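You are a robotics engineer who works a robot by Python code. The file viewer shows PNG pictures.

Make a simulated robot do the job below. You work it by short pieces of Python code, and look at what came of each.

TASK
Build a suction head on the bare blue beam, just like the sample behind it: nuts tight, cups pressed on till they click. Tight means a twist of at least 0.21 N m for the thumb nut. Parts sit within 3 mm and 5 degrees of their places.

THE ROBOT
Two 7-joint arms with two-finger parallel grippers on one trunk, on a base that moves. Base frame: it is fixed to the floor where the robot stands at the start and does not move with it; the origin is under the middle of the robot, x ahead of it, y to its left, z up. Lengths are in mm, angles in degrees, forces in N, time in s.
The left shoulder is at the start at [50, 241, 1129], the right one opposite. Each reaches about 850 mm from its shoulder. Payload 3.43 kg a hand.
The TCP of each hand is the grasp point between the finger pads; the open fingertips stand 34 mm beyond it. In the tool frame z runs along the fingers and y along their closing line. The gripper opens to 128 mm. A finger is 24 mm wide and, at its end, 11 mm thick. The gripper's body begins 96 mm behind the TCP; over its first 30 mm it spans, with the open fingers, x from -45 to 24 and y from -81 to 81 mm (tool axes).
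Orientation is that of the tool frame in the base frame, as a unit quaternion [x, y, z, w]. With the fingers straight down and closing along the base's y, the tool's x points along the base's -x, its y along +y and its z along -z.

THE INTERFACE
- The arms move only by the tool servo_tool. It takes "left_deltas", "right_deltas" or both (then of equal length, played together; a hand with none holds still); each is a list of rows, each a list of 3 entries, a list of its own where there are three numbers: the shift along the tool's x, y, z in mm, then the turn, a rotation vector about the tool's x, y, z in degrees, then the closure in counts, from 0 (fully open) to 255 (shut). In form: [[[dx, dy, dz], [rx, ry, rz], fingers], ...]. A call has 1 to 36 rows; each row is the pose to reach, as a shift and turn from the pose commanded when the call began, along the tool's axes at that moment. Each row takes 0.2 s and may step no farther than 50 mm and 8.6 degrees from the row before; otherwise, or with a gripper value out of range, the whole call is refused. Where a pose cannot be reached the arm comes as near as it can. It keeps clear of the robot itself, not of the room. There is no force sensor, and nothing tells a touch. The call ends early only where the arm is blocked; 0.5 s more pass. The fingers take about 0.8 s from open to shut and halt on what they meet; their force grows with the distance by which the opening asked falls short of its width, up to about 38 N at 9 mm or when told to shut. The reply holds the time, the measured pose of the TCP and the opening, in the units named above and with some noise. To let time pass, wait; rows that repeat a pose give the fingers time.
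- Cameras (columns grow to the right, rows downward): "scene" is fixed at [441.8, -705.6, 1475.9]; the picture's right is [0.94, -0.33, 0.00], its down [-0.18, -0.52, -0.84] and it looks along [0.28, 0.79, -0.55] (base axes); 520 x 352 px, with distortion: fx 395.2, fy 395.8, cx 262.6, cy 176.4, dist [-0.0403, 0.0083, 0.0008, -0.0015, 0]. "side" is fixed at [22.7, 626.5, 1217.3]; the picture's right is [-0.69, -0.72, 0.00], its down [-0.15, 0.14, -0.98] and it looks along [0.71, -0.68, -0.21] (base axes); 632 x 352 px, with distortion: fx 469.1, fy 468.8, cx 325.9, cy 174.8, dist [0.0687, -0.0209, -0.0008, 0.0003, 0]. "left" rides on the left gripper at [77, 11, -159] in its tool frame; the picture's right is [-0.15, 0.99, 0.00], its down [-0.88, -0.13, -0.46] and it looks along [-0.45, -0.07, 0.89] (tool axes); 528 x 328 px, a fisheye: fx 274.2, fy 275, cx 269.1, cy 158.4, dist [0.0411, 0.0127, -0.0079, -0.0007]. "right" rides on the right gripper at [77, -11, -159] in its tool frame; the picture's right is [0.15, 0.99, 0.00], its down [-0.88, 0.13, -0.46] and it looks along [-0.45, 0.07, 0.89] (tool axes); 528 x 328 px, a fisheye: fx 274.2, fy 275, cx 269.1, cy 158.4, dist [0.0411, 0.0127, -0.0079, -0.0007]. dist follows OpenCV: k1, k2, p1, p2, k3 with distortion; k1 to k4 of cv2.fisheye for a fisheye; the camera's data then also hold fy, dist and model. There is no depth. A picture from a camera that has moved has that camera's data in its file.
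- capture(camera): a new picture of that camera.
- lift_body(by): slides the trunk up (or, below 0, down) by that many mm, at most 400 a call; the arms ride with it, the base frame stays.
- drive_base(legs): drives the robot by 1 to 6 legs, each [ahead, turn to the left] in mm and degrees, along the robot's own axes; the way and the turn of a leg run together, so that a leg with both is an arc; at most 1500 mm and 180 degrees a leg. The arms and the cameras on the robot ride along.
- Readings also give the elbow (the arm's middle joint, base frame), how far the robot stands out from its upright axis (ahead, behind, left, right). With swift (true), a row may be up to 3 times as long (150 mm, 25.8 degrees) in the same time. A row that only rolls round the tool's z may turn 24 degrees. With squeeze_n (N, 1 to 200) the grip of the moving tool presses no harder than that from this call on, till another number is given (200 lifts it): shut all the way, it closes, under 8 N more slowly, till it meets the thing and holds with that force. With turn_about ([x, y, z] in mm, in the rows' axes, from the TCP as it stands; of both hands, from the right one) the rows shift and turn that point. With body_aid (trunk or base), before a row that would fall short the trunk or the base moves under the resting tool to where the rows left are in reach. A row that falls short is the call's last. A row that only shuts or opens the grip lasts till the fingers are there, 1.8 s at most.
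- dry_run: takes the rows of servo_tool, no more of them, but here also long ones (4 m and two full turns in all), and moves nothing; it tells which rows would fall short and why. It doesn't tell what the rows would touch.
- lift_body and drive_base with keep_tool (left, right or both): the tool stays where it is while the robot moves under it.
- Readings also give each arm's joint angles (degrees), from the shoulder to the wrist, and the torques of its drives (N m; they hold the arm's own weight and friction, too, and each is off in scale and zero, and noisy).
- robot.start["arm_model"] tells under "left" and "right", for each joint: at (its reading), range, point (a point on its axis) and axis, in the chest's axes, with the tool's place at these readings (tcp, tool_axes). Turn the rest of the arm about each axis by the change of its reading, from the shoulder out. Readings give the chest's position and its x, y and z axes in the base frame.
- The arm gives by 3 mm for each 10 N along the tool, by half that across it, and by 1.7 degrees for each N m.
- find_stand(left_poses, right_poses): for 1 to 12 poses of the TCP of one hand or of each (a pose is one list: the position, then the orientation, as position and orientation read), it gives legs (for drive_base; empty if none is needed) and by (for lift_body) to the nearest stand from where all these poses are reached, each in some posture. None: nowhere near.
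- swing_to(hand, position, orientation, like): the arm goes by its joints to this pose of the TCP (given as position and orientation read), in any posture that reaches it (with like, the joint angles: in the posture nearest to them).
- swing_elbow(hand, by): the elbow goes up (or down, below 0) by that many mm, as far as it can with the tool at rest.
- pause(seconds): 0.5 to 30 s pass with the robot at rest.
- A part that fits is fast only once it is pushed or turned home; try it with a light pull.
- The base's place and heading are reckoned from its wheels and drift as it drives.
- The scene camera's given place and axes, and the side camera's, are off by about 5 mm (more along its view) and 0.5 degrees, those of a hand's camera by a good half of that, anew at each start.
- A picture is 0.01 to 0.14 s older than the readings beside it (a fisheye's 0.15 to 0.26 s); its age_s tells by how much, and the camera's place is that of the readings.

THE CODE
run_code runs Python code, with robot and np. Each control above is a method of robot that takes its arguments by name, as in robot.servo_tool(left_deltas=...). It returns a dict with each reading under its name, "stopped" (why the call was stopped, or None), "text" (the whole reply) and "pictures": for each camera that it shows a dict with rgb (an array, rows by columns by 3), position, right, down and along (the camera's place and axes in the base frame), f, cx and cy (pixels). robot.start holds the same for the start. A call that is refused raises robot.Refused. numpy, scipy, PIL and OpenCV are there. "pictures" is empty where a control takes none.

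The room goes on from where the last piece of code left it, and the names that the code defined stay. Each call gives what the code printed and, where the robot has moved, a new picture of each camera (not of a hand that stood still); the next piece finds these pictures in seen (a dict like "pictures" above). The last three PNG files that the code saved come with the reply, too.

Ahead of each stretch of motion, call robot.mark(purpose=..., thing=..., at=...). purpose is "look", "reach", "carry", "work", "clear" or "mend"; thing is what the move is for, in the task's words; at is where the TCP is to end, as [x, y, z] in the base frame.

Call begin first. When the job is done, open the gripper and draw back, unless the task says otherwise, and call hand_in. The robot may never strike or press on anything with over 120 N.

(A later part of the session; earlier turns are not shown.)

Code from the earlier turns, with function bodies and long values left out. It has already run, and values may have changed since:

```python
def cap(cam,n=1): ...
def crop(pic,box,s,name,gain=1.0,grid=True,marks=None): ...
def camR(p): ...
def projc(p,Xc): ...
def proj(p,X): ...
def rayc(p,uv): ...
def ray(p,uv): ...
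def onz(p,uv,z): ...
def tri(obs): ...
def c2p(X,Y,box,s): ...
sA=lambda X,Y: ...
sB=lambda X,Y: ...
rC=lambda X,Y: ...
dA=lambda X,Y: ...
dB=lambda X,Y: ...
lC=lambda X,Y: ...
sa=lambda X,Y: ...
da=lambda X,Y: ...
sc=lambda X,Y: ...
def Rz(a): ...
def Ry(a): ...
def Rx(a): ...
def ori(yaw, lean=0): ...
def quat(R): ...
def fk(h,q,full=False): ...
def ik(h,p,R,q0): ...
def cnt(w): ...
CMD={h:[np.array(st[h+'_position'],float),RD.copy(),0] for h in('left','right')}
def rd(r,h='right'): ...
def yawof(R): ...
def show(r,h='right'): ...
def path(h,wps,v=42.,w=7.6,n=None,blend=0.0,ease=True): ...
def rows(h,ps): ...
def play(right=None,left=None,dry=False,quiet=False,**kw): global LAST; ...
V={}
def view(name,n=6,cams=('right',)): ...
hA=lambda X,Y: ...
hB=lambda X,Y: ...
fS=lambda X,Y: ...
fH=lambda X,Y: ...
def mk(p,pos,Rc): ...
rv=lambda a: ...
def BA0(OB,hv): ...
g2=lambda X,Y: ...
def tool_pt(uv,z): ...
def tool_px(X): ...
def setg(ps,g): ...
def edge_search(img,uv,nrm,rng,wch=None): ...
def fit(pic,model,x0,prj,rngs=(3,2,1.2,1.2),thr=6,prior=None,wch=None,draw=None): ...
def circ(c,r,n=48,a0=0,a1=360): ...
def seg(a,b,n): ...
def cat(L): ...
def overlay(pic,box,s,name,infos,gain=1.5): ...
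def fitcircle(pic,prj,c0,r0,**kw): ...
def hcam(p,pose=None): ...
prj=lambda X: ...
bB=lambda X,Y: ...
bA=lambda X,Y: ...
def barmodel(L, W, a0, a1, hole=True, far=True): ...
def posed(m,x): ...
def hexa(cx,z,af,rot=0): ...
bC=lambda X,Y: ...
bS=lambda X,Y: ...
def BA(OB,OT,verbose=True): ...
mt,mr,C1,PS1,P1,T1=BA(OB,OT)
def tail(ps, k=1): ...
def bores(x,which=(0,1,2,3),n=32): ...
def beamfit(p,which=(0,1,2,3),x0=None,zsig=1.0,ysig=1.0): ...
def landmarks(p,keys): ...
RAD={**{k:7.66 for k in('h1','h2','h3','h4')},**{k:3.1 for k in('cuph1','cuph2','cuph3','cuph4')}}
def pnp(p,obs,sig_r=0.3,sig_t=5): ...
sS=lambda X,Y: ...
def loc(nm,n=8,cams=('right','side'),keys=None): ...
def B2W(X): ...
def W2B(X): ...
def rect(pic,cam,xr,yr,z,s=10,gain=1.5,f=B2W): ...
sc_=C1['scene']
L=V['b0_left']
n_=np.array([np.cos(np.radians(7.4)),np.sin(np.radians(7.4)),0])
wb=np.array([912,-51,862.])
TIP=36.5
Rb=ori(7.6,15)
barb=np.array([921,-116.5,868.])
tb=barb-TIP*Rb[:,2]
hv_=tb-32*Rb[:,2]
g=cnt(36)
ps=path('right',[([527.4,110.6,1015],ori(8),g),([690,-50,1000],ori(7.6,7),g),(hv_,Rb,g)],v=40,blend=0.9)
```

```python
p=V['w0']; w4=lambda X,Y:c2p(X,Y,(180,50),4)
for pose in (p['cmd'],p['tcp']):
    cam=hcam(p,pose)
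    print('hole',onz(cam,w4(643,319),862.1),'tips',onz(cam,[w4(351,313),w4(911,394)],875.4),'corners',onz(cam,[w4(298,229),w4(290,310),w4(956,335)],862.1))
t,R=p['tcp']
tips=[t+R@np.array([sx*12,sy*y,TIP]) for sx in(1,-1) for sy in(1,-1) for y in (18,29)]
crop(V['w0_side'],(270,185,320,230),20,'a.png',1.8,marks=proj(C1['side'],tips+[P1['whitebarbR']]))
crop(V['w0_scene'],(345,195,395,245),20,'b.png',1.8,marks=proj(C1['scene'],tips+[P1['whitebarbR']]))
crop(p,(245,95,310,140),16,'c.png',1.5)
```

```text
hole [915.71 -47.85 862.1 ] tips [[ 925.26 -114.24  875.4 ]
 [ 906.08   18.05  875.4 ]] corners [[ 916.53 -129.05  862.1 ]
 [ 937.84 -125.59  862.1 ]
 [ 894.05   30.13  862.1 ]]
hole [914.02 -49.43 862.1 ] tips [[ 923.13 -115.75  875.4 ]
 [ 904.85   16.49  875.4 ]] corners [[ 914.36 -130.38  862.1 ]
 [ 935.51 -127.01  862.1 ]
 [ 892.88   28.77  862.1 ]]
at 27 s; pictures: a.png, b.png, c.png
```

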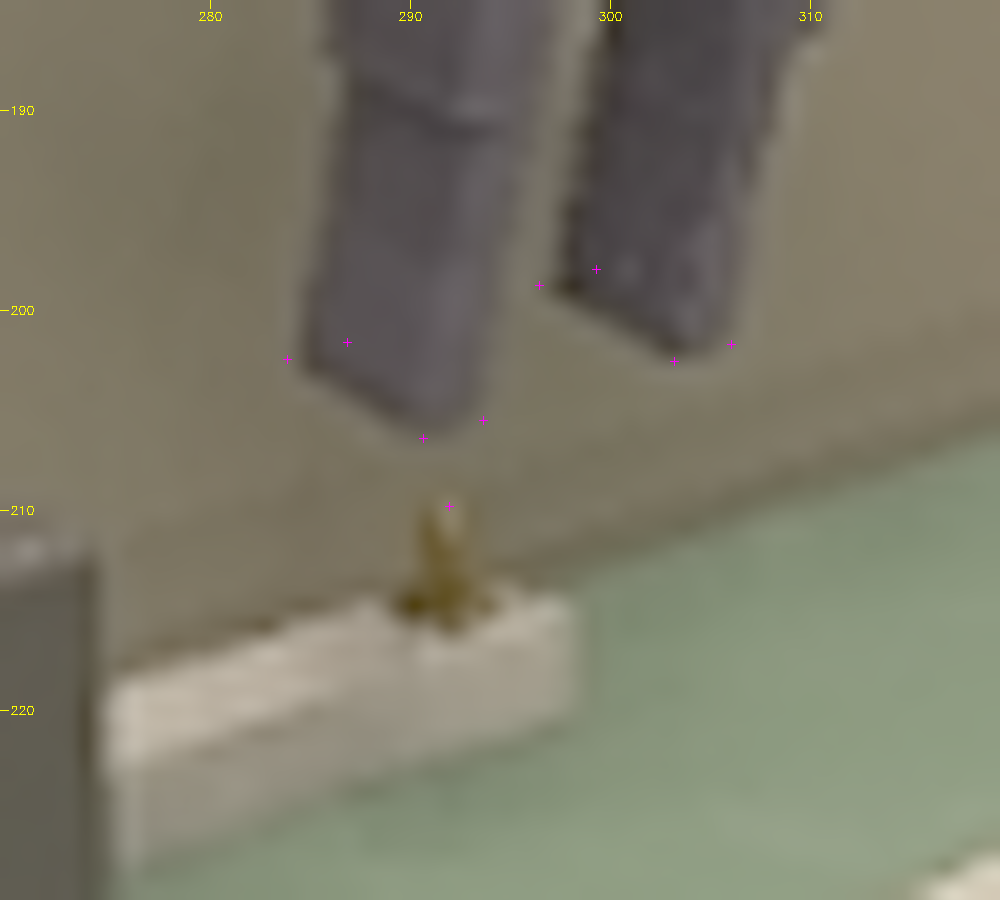

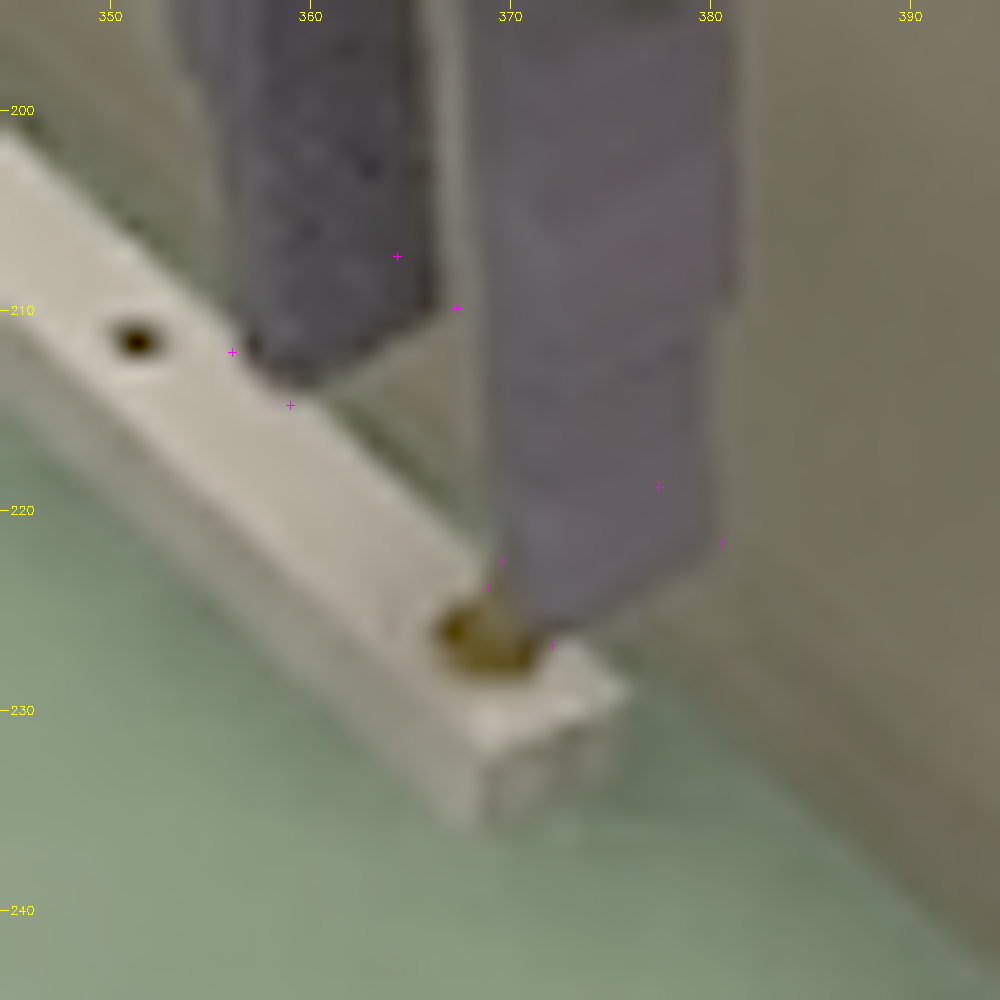

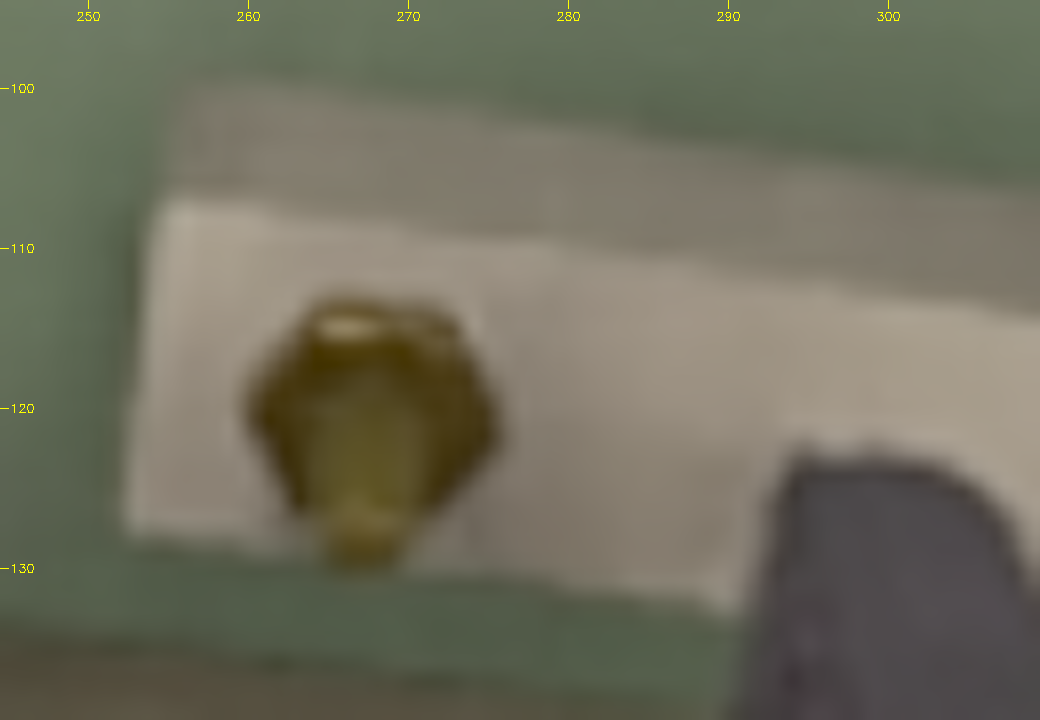

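```python
Rb=ori(7.8,15); tb=np.array([923.3,-114.7,868.5])-TIP*Rb[:,2]
robot.mark(purpose='reach',thing='white bar',at=tb.round(1).tolist())
ps=setg(path('right',[(tb,Rb,0)],v=14),cnt(24))
ps+=[(tb,Rb,255)]
r=play(ps,squeeze_n=20)
view('w1',6,('right','side'))
crop(V['w1'],(200,80,460,200),4,'a.png',1.3)
crop(V['w1_side'],(270,185,320,230),20,'b.png',1.8)
```

```text
t 30.8 right pos [ 913.5 -116.4  900.5] err [-0.44 -0.42 -3.26] rot err [-0.1  -0.1   0.05] w 12.4 stopped None
   q [94.6, 44.2, -100.8, 54.8, 90.5, -72.1, 26.0] tau [14.97, -0.48, 5.61, -0.63, -0.25, 0.15, 0.0]
at 31 s; pictures: scene, right, side, a.png, b.png
```

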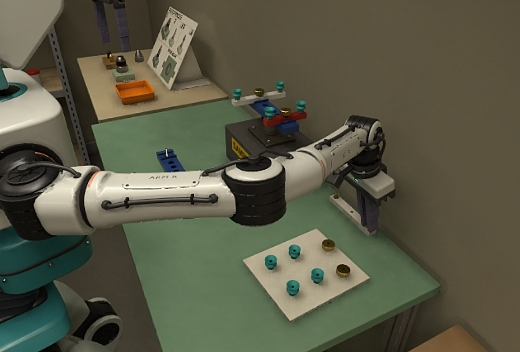

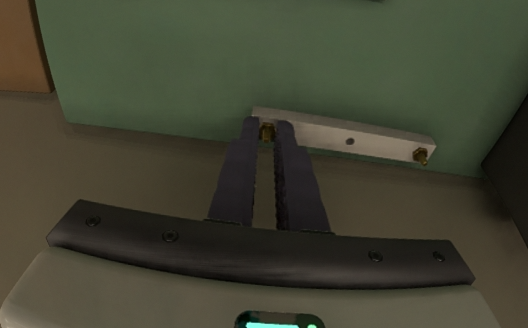

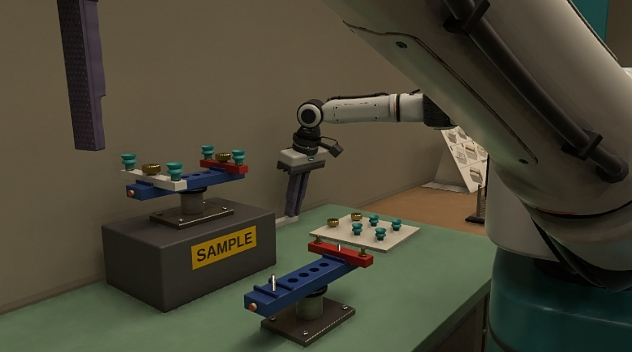

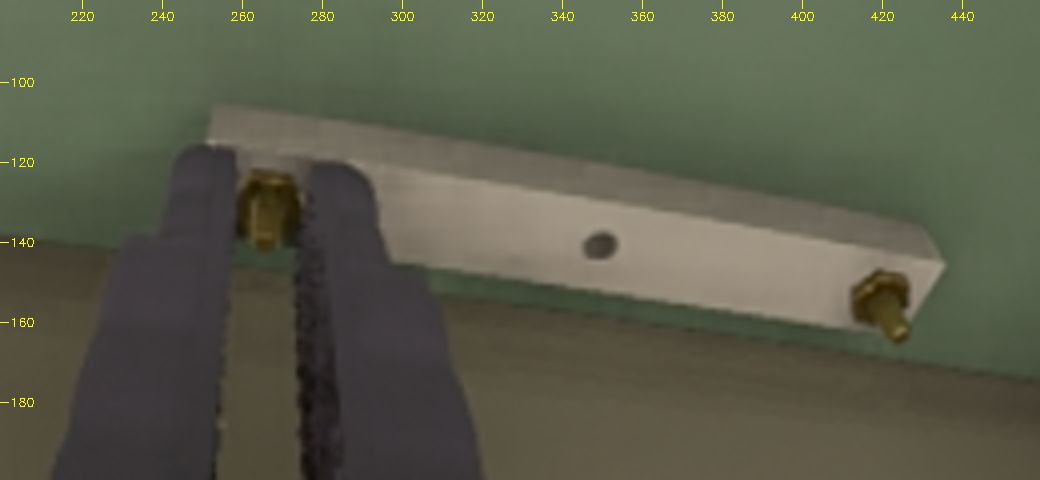

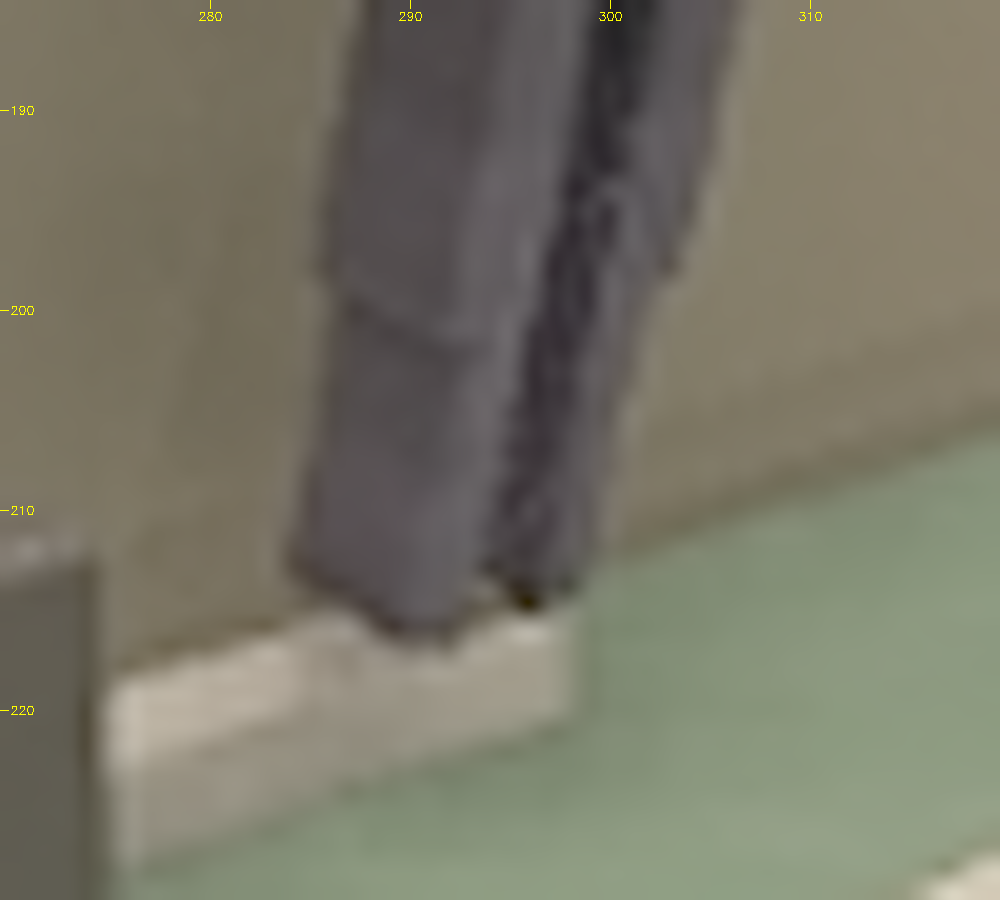

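```python
n7=np.array([np.cos(np.radians(7.6)),np.sin(np.radians(7.6)),0])
e=CMD['right'][0]-76*n7+[0,0,0.5]
robot.mark(purpose='work',thing='white bar',at=e.round(1).tolist())
ps=path('right',[(e,Rb,255)],v=16)
r=play(ps); print(len(ps))
view('w2',6,('right','side','scene'))
crop(V['w2'],(180,0,480,200),4,'a.png',1.3)
```

```text
t 32.5 right pos [ 839.4 -125.1  900.5] err [ 0.79  0.93 -3.76] rot err [ 0.02  0.02 -0.05] w 12.4 stopped None
   q [96.9, 58.2, -101.0, 82.5, 84.6, -73.8, 40.4] tau [12.97, -1.65, 7.32, -0.32, -0.26, 0.08, -0.01]
7
at 33 s; pictures: scene, right, side, a.png
```

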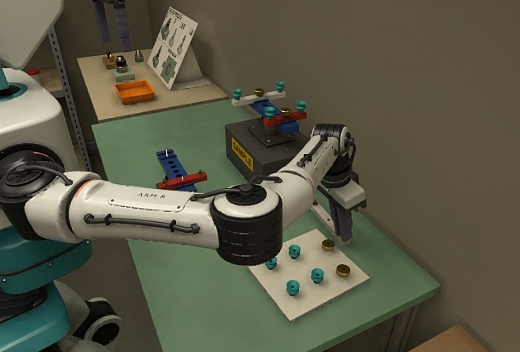

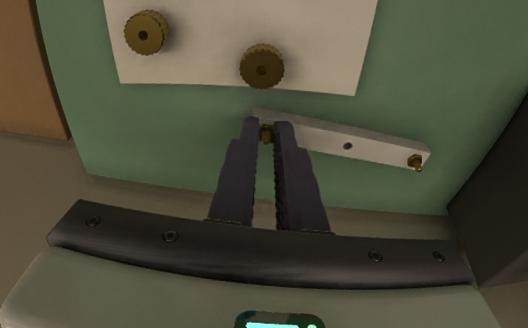

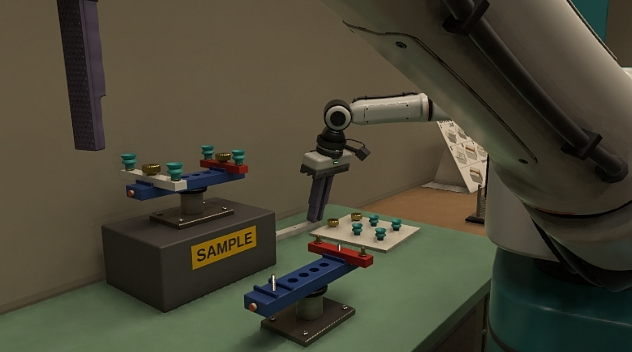

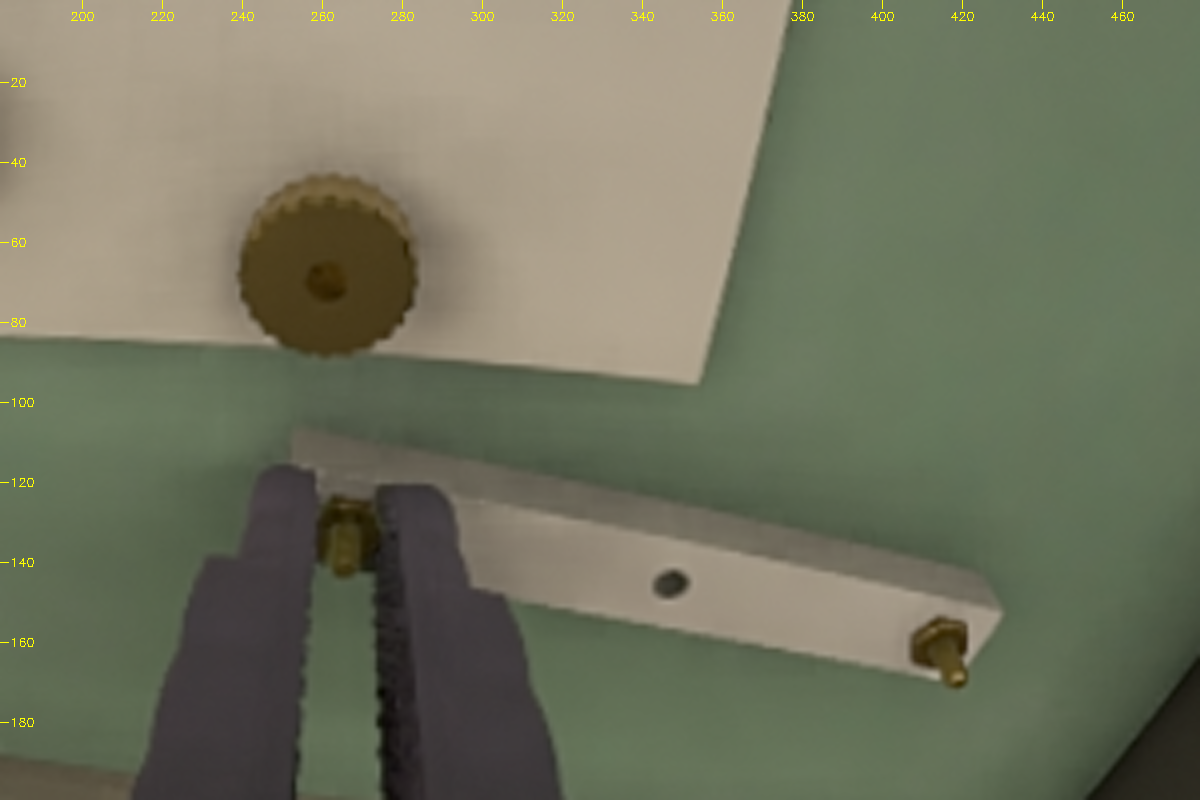

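```python
g=cnt(42); c=CMD['right'][0]
robot.mark(purpose='reach',thing='thumb nut',at=[799.5,-142.4,898])
ps=[(c,Rb,g)]+setg(path('right',[(c-22*Rb[:,2],ori(16,12),g),([800,-142,925],ori(58),g)],v=25,w=7.8,blend=0.8),g)
print(len(ps)); r=play(tail(ps,2))
view('n0',8,('right','side'))
crop(V['n0'],(200,70,340,190),7,'a.png',1.4)
```

```text
10
t 35.7 right pos [ 799.5 -141.7  922.5] err [-0.5  0.3 -2.5] rot err [-0.1  -0.06  0.05] w 42.5 stopped None
   q [100.6, 55.8, -101.8, 75.6, 96.4, -88.6, -16.3] tau [12.62, -1.47, 6.36, -0.61, -0.16, -0.07, 0.05]
at 36 s; pictures: scene, right, side, a.png
```

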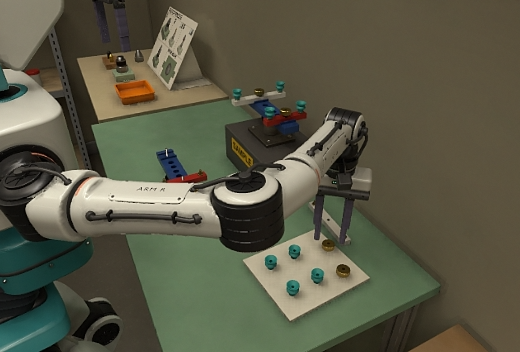

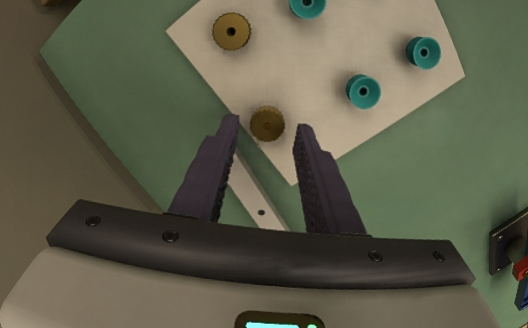

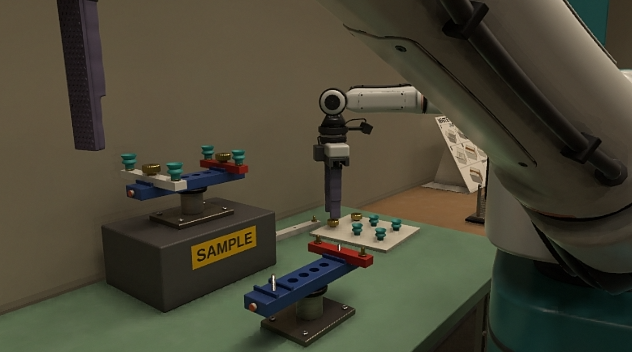

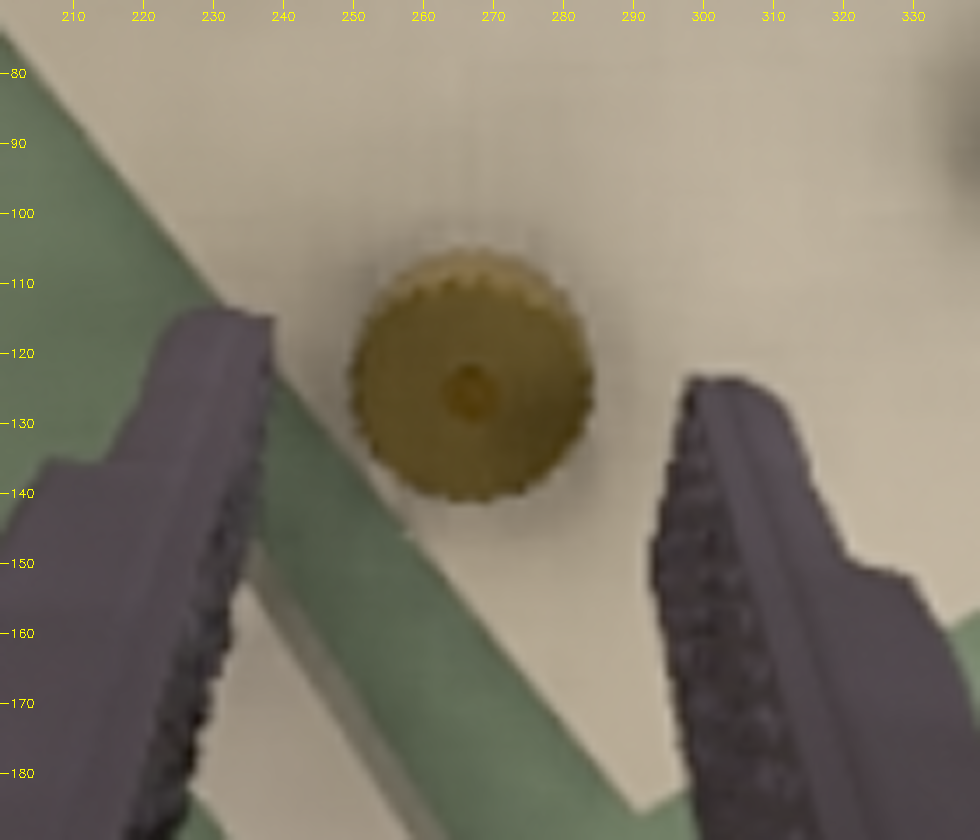

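```python
p=V['n0']; RAD['nut2']=3.0
ob=landmarks(p,['cuph1','cuph3','cuph4','nut2']); print(ob)
cam=hcam(p,p['tcp'])
def nutfit(p,prj,c0,a0,a1,r0=14.3,**kw):
    x,inf=fit(p,lambda x:circ([x[0],x[1],c0[2]],x[2],72,a0,a1),[c0[0],c0[1],r0],prj,rngs=(3,2,1.2,1.2),**kw); return np.array([x[0],x[1],c0[2]]),x[2],inf
c,r_,inf=nutfit(p,lambda X:proj(cam,X),P1['nut1'],58-115,58+115); print(c,r_,inf['mad'])
ob['nut1']=tuple(proj(cam,c)[0]); ob['matFL']=(291.3,185.3)
del ob['matFL']
t,R=pnp(p,ob)
print('nut in tool',R.T@(P1['nut1']-t), 'direct',tool_pt(ob['nut1'],t[2]-P1['nut1'][2]))
for k in ob: print(k,proj(hcam(p,p['pose']),P1[k])[0]-ob[k])
overlay(p,(230,95,305,155),12,'a.png',[inf])
tips=[t+R@np.array([sx*12,sy*y,TIP]) for sx in(1,-1) for sy in(1,-1) for y in (21.2,32)]
crop(V['n0_side'],(310,195,370,235),18,'b.png',1.6,marks=proj(C1['side'],tips+[P1['nut1']]))
```

```text
{'cuph1': (np.float64(423.529789802402), np.float64(52.17287504436109)), 'cuph3': (np.float64(362.78231684891875), np.float64(91.04754266516468)), 'nut2': (np.float64(230.4710477478922), np.float64(31.18051932887643))}
[ 799.02 -142.08  872.37] 14.037371586992437 0.14655975189619194
 pnp [ 799.67 -142.56  922.84] d(read) [ 0.17 -0.86  0.34  0.01 -0.34  0.06] d(cmd) [-0.33 -0.56 -2.16] [-0.09 -0.4   0.11] res 0.46
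nut in tool [ 0.04  0.57 50.47] direct [ 0.4   0.31 50.47]
cuph1 [-0.05 -0.01]
cuph3 [-0.16 -0.02]
nut2 [-0.01 -0.29]
nut1 [0.26 0.46]
at 36 s; pictures: a.png, b.png
```

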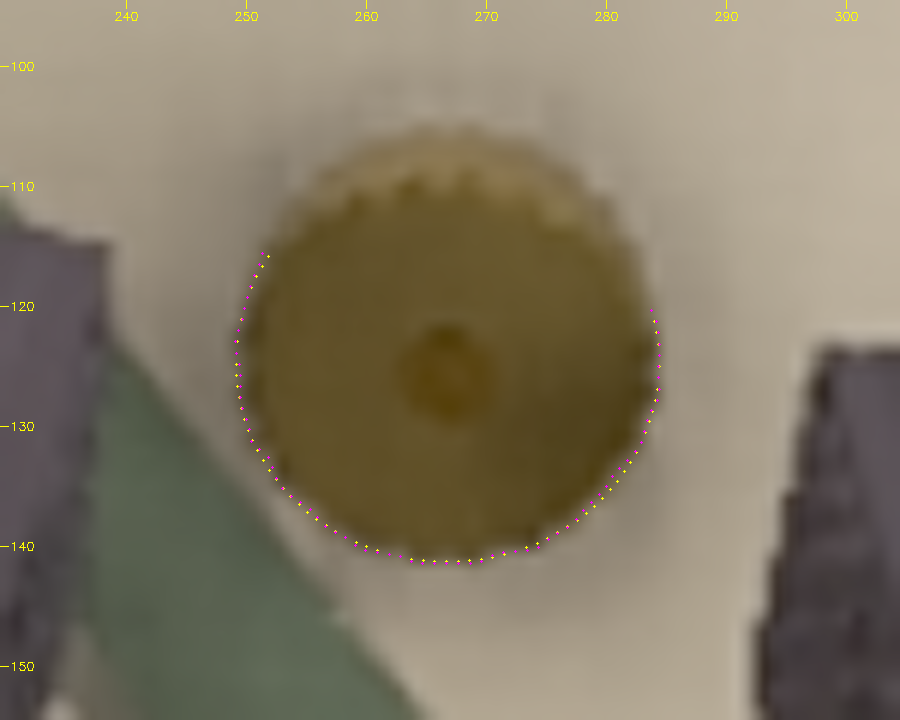

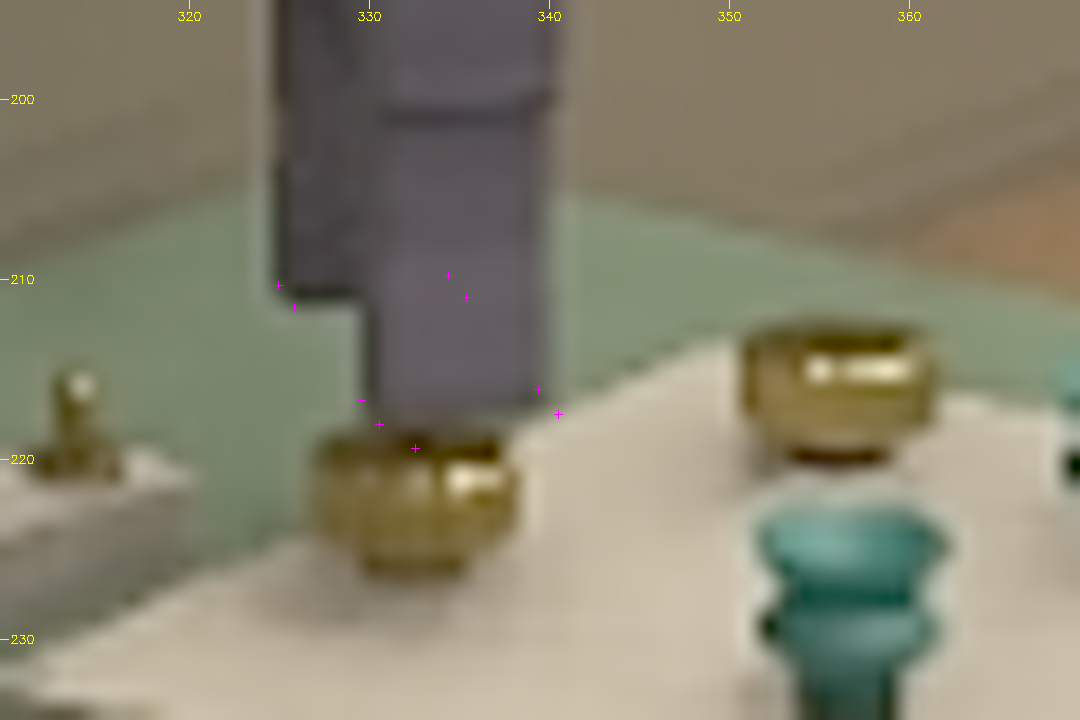

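```python
e=np.array([799.6,-142.1,900.0])
ps=setg(path('right',[(e,ori(58),0)],v=12),cnt(34))+[(e,ori(58),255)]
r=play(ps,squeeze_n=20)
p=view('n1',8,('right','side'))
def held(p,z,r0,a0=65,a1=295,c0=(0,0)):
    c,r_,inf=nutfit(p,tool_px,[c0[0],c0[1],z],a0,a1,r0); print('held',c,r_,inf['mad'],inf['n']); return c,r_,inf
c,r_,inf=held(p,25,14,115,245)
c2,r2,inf2=fitcircle(p,tool_px,[0,0,25],3.0); print(c2,r2,inf2['mad'])
overlay(p,(230,105,305,175),12,'a.png',[inf,inf2])
ob=landmarks(p,['cuph1','cuph3','cuph4','nut2']); t,R=pnp(p,ob); print(R.T@(P1['nut1']-t))
```

```text
t 37.8 right pos [ 801.1 -142.4  897.4] err [ 1.5 -0.3 -2.6] rot err [-0.1  -0.06  0.05] w 26.5 stopped None
   q [97.9, 55.9, -101.9, 75.7, 95.5, -85.8, -16.3] tau [12.62, -1.12, 6.61, -0.62, -0.14, -0.1, -0.01]
held [-0.29 -0.05 25.  ] 12.924395566044984 0.16926180130968144 72
[ 0.07 -0.2  25.  ] 3.1740734144314 0.029992134131556443
 pnp [ 800.64 -143.55  898.51] d(read) [-0.46 -1.15  1.11  0.02 -0.09 -0.12] d(cmd) [ 1.04 -1.45 -1.49] [-0.08 -0.15 -0.07] res 0.09
[-0.4   1.67 26.13]
at 38 s; pictures: scene, right, side, a.png
```

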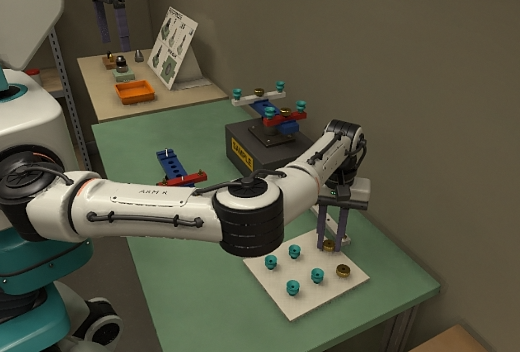

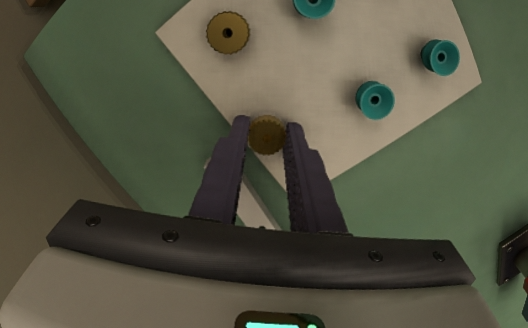

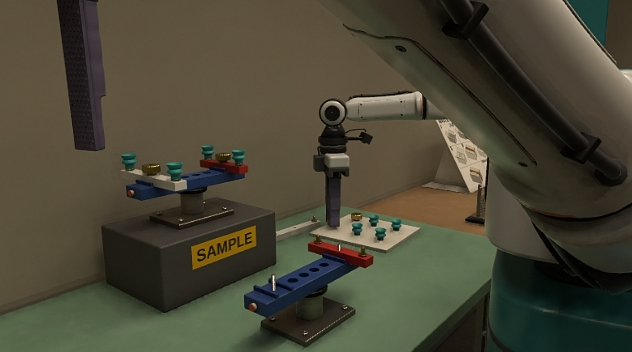

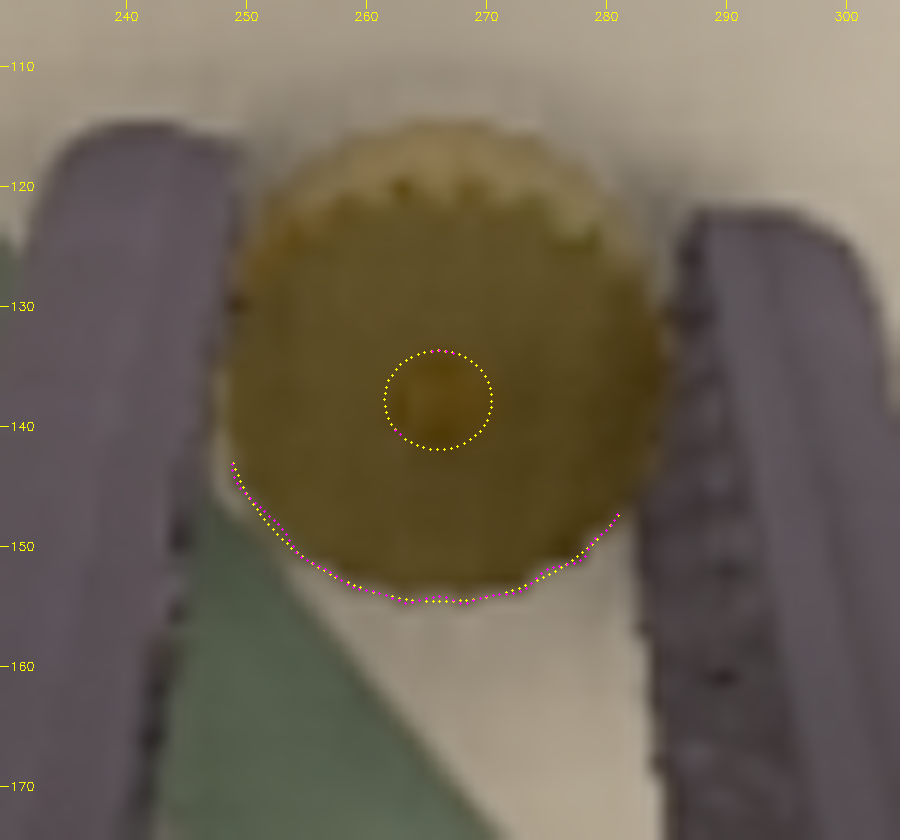

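```python
c=CMD['right'][0]; SR=np.array([529.5,111.2,0]); 
def pathy(h,wps,**kw):
    # waypoints with yaw in degrees (may exceed 180 apart); splits long turns
    out=[];p0=CMD[h][0];y0=YAW
    for p,y,g in wps:
        k=int(abs(y-y0)//120)+1
        for i in range(1,k+1): out.append((p0+(np.array(p,float)-p0)*i/k,ori(y0+(y-y0)*i/k),g))
        p0=np.array(p,float);y0=y
    return path(h,out,**kw)
YAW=58
ps=pathy('right',[(c+[0,0,40],66,255),([700,-50,1005],110,255),(SR+[0,0,1020],178,255),(SR+[0,0,998],188,255)],v=40,w=8.2,blend=0.8)
print(len(ps)); play(ps,dry=True)
robot.mark(purpose='carry',thing='thumb nut',at=[529.5,111.2,990])
r=play(tail(ps,2)); YAW=188; print(r['text'])
t,R=loc('n2',keys=['h1','h2','h3','h4'])
p=V['n2']; print('nut bottom',t+R@[0,0,43.7])
crop(p,(130,40,350,220),5,'a.png',1.5)
crop(V['n2_side'],(300,205,380,275),13,'b.png',1.5)
```

```text
18
every row is in reach
t 41.9 right pos [528.2 110.7 995.2] err [-1.3 -0.5 -2.8] rot err [0.   0.   0.02] w 26.5 stopped None
   q [103.8, 27.4, -86.9, 110.9, 104.8, -94.2, -81.1] tau [12.01, -0.31, 6.49, -1.37, -0.13, -0.12, 0.03]
time_s: 41.9
left_position: [424.6, 554.9, 1187.8]
left_orientation: [-0.196, 0.981, 0.0, 0.001]
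left_grip_width: 128.1
left_joint angles: [141.7, 49.6, -116.4, 73.6, 116.8, -113.1, 21.9]
left_joint torques: [9.84, -6.35, 5.42, -1.7, 0.01, -0.04, 0.04]
left_elbow: [152.3, 533.7, 1296.8]
right_position: [528.2, 110.7, 995.2]
right_orientation: [0.998, 0.07, 0.0, 0.0]
right_grip_width: 26.5
right_joint angles: [103.8, 27.4, -86.9, 110.9, 104.8, -94.2, -81.1]
right_joint torques: [12.01, -0.31, 6.49, -1.37, -0.13, -0.12, 0.03]
right_elbow: [601.3, -182.0, 1203.8]
right joints allow a turn about the tool's z of: [290.0, -90.0]
trunk travel left (down, up): [-305.0, 96.0]
robot x, y, heading: [154.0, 28.7, 22.8]
stands out: [494.0, 280.0, 534.0, 422.0]
chest position: [156.6, 31.9, 1135.1]
chest axes: [[0.9234, 0.384, -0.0001], [-0.384, 0.9234, -0.0001], [0.0001, 0.0001, 1.0]]
 pnp [530.33 110.54 998.25] d(read) [ 2.13 -0.16  3.05  0.03 -0.01  0.13] d(cmd) [ 0.83 -0.66  0.25] [ 0.03 -0.01  0.16] res 0.06
nut bottom [530.34 110.56 954.55]
at 42 s; pictures: scene, right, side, a.png, b.png
```

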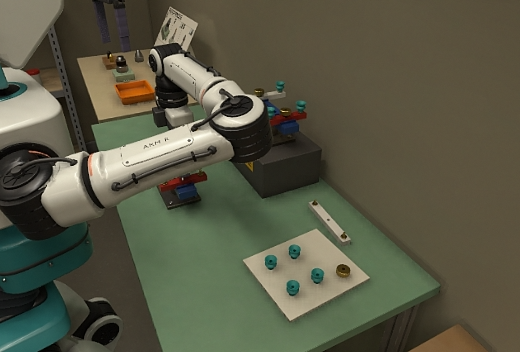

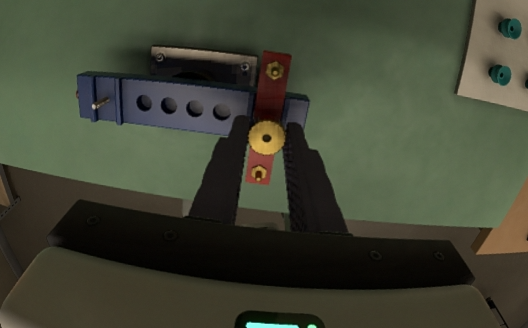

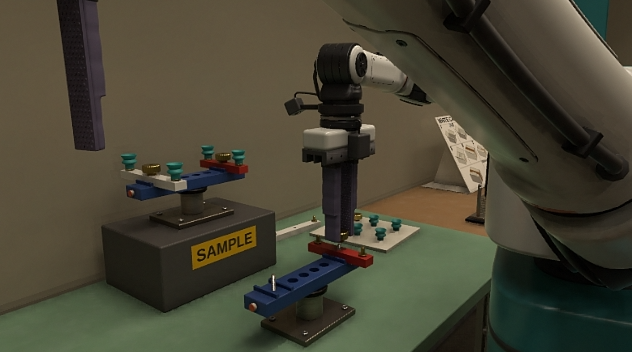

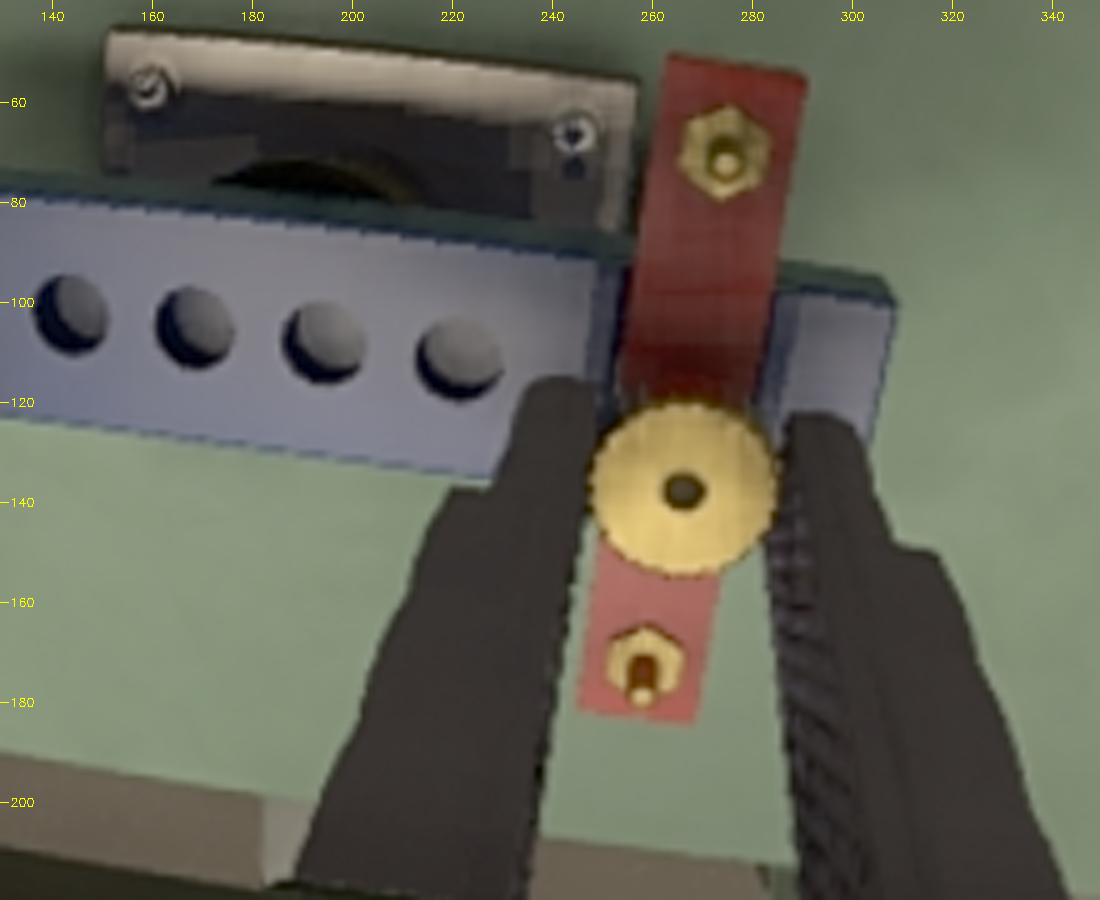

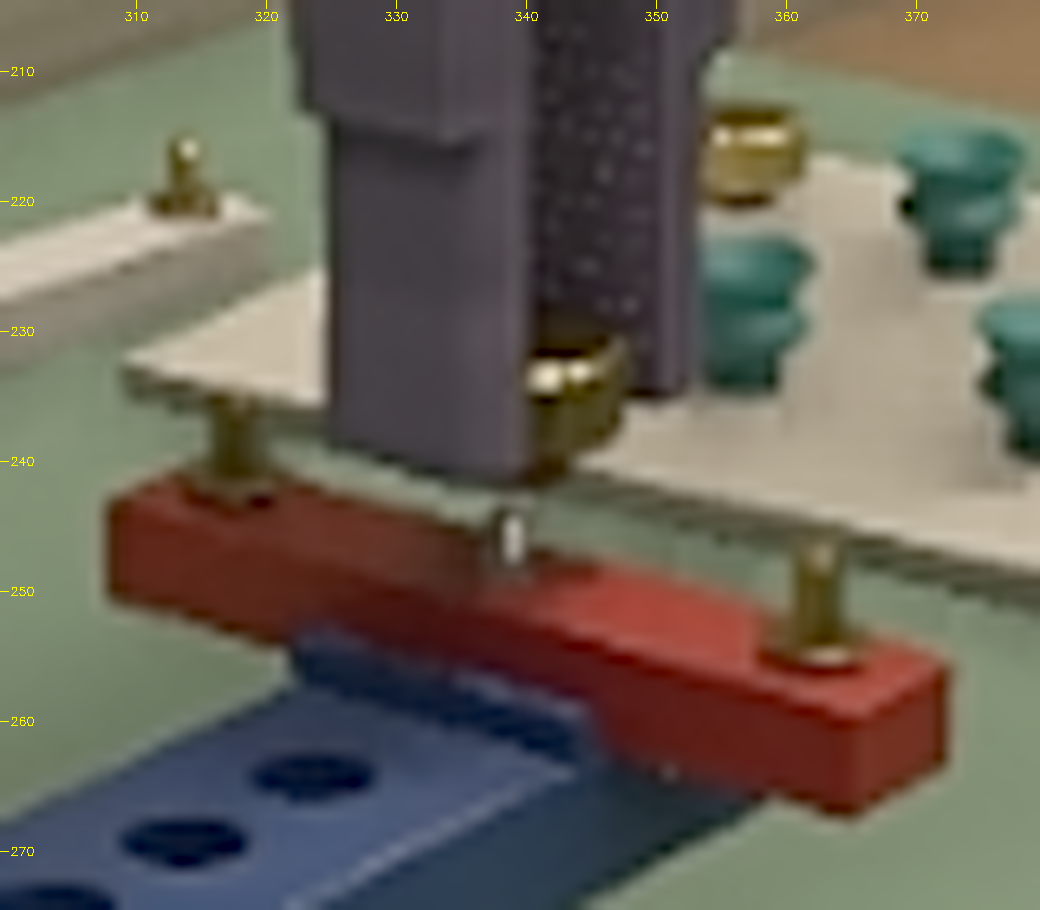

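```python
p=V['n2']
c,r_,inf=nutfit(p,tool_px,[0,0,26.1],0,360,13.7); print('rim',c,r_,inf['mad'])
c2,r2,inf2=fitcircle(p,tool_px,[0,0,26.1],3.0); print('hole',c2,r2,inf2['mad'])
def worldbar(x,L,zt):
    # bar lying on the beam: x=(cx,cy,yaw)
    return lambda m:(m[0]@Rz(x[2]).T+[x[0],x[1],zt],m[1]@Rz(x[2]).T)
def barfit(p,cam,c0,L,B,spans,zt=939.8,ends=(),hexes=(1,-1)):
    S=[]
    for a,b in spans:
        for s_ in(1,-1): S.append(seg([a,s_*10.9,0],[b,s_*10.9,0],max(3,int((b-a)/1.5))))
    for e in ends: S+=[seg([e*L/2,-9.5,0],[e*L/2,-4,0],5),seg([e*L/2,4,0],[e*L/2,9.5,0],5)]
    for h in hexes: S+=hexa(h*B,2.6,12.5)
    m=cat(S)
    x,inf=fit(p,lambda x:worldbar(x,L,zt)(m),[c0[0],c0[1],7.95],lambda X:proj(cam,X),rngs=(2,1.3,1))
    print('bar',x,round(inf['mad'],3),inf['n'],inf['N']); return x,inf
infs=[inf,inf2]
x,i1=barfit(V['b6'],hcam(V['b6'],V['b6']['pose']),[529.3,111],115,45,[(-55,-24),(24,55)],ends=(1,))
x,i2=barfit(p,hcam(p,p['pose']),[529.3,111],115,45,[(-55,-30),(24,55)],ends=(-1,)); infs.append(i2)
cam=hcam(V['b6'],V['b6']['pose']); k=lambda X,Y:c2p(X,Y,(210,45),6)
print('stud top b6',onz(cam,k(331,597),949.5),'tips',onz(cam,[k(388,217),k(278,925)],953.1))
cam=hcam(p,p['pose']); k=lambda X,Y:c2p(X,Y,(130,40),5)
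print('tips n2',onz(cam,[k(643,694),k(726,161)],953.1))
infs.append(dict(uv=proj(cam,cat([circ(P1[k],7.66,32) for k in('h1','h2','h3','h4')])[0])))
overlay(p,(130,40,310,195),6.5,'a.png',infs)
t,R=p['pose']; print('side nut right edge pred',proj(C1['side'],t+[0,0,-29]+14*C1['side']['right']),'stud',proj(C1['side'],[529.5,111.2,947]))
crop(V['n2_side'],(320,222,356,254),28,'b.png',1.6)
```

```text
rim [-0.23  0.01 26.1 ] 13.022127228447097 0.1400999574418838
hole [-0.38  0.05 26.1 ] 3.0833126294439754 0.07378544444503111
bar [529.13 110.93   7.85] 0.148 133 138
bar [528.56 110.61   8.08] 0.216 126 130
stud top b6 [529.34 111.2  949.5 ] tips [[484.28 104.56 953.1 ]
 [573.46 116.72 953.1 ]]
tips n2 [[484.52 104.39 953.1 ]
 [574.07 117.18 953.1 ]]
side nut right edge pred [[347.29 231.3 ]] stud [[338.57 244.66]]
at 42 s; pictures: a.png, b.png
```

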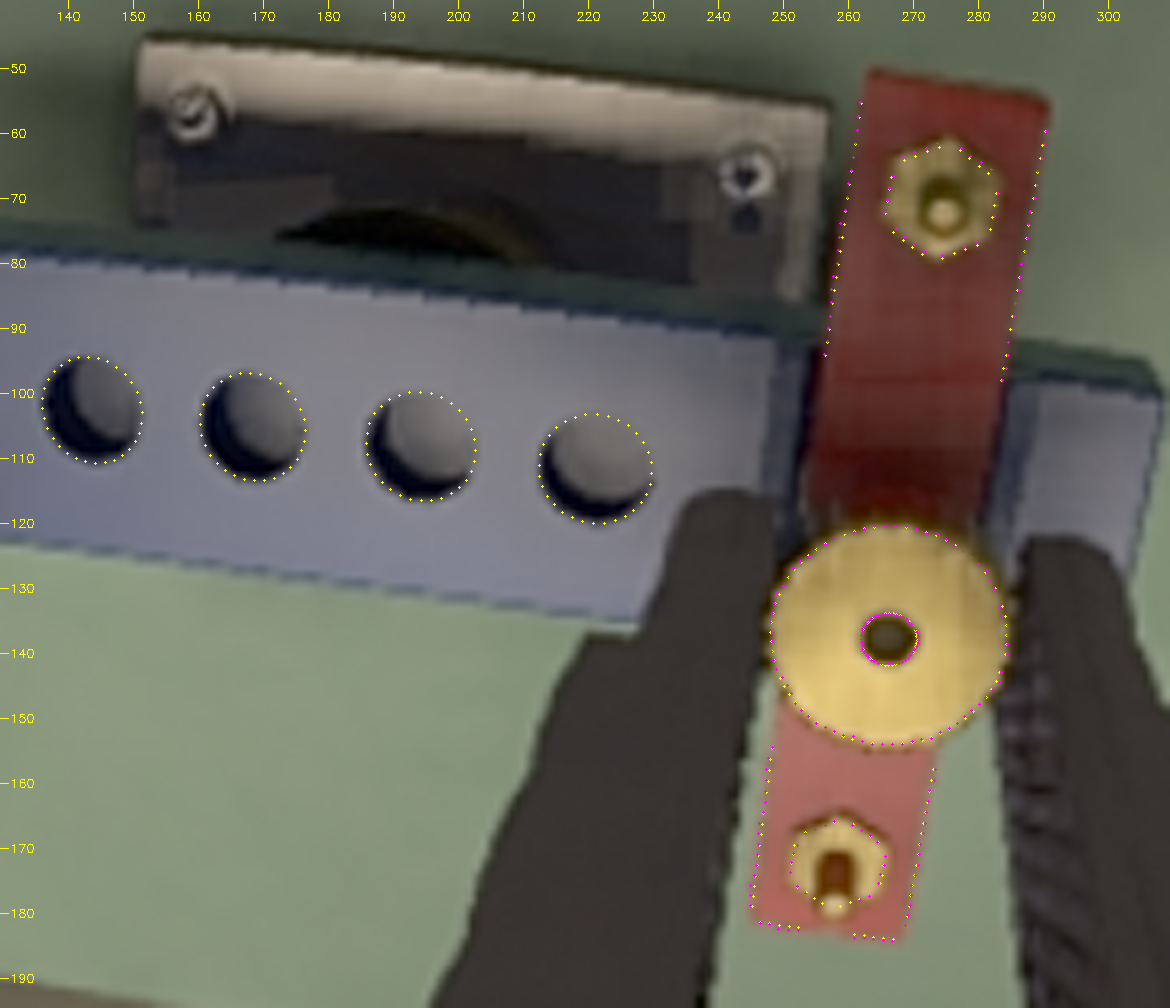

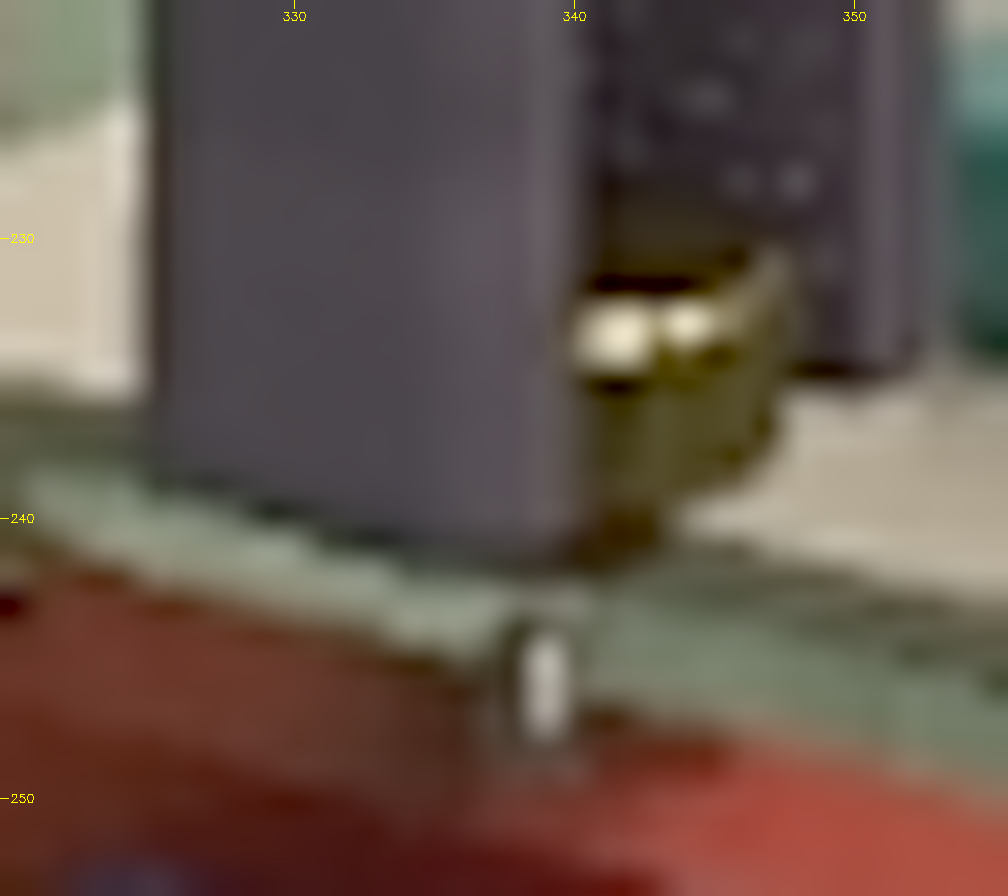

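```python
ps=path('right',[([528.9,111.8,996.5],ori(188),255),([528.9,111.8,990.5],ori(188),255)],v=3,blend=0.3)
r=play(tail(ps,2)); print(len(ps))
t,R=loc('n3',keys=['h1','h2','h3','h4']); p=V['n3']
c2,r2,inf2=fitcircle(p,tool_px,[0,0,26.1],3.0); print('hole',c2,r2,inf2['mad']); print('nut bottom',t+R@[c2[0],c2[1],43.7])
crop(V['n3_side'],(320,222,356,254),28,'b.png',1.6)
```

```text
t 43.4 right pos [527.6 111.8 989. ] err [-1.3  0.  -1.5] rot err [0.   0.   0.02] w 26.5 stopped None
   q [103.2, 27.1, -87.3, 111.0, 104.1, -93.7, -80.8] tau [11.78, 0.37, 6.78, -1.5, -0.27, 0.0, -0.01]
5
 pnp [530.31 111.81 991.87] d(read) [ 2.71  0.01  2.87  0.02 -0.01  0.14] d(cmd) [1.41 0.01 1.37] [ 0.02 -0.01  0.16] res 0.09
hole [-0.37  0.05 26.1 ] 3.0644951114953387 0.0787310487799854
nut bottom [529.95 111.72 948.17]
at 43 s; pictures: scene, right, side, b.png
```

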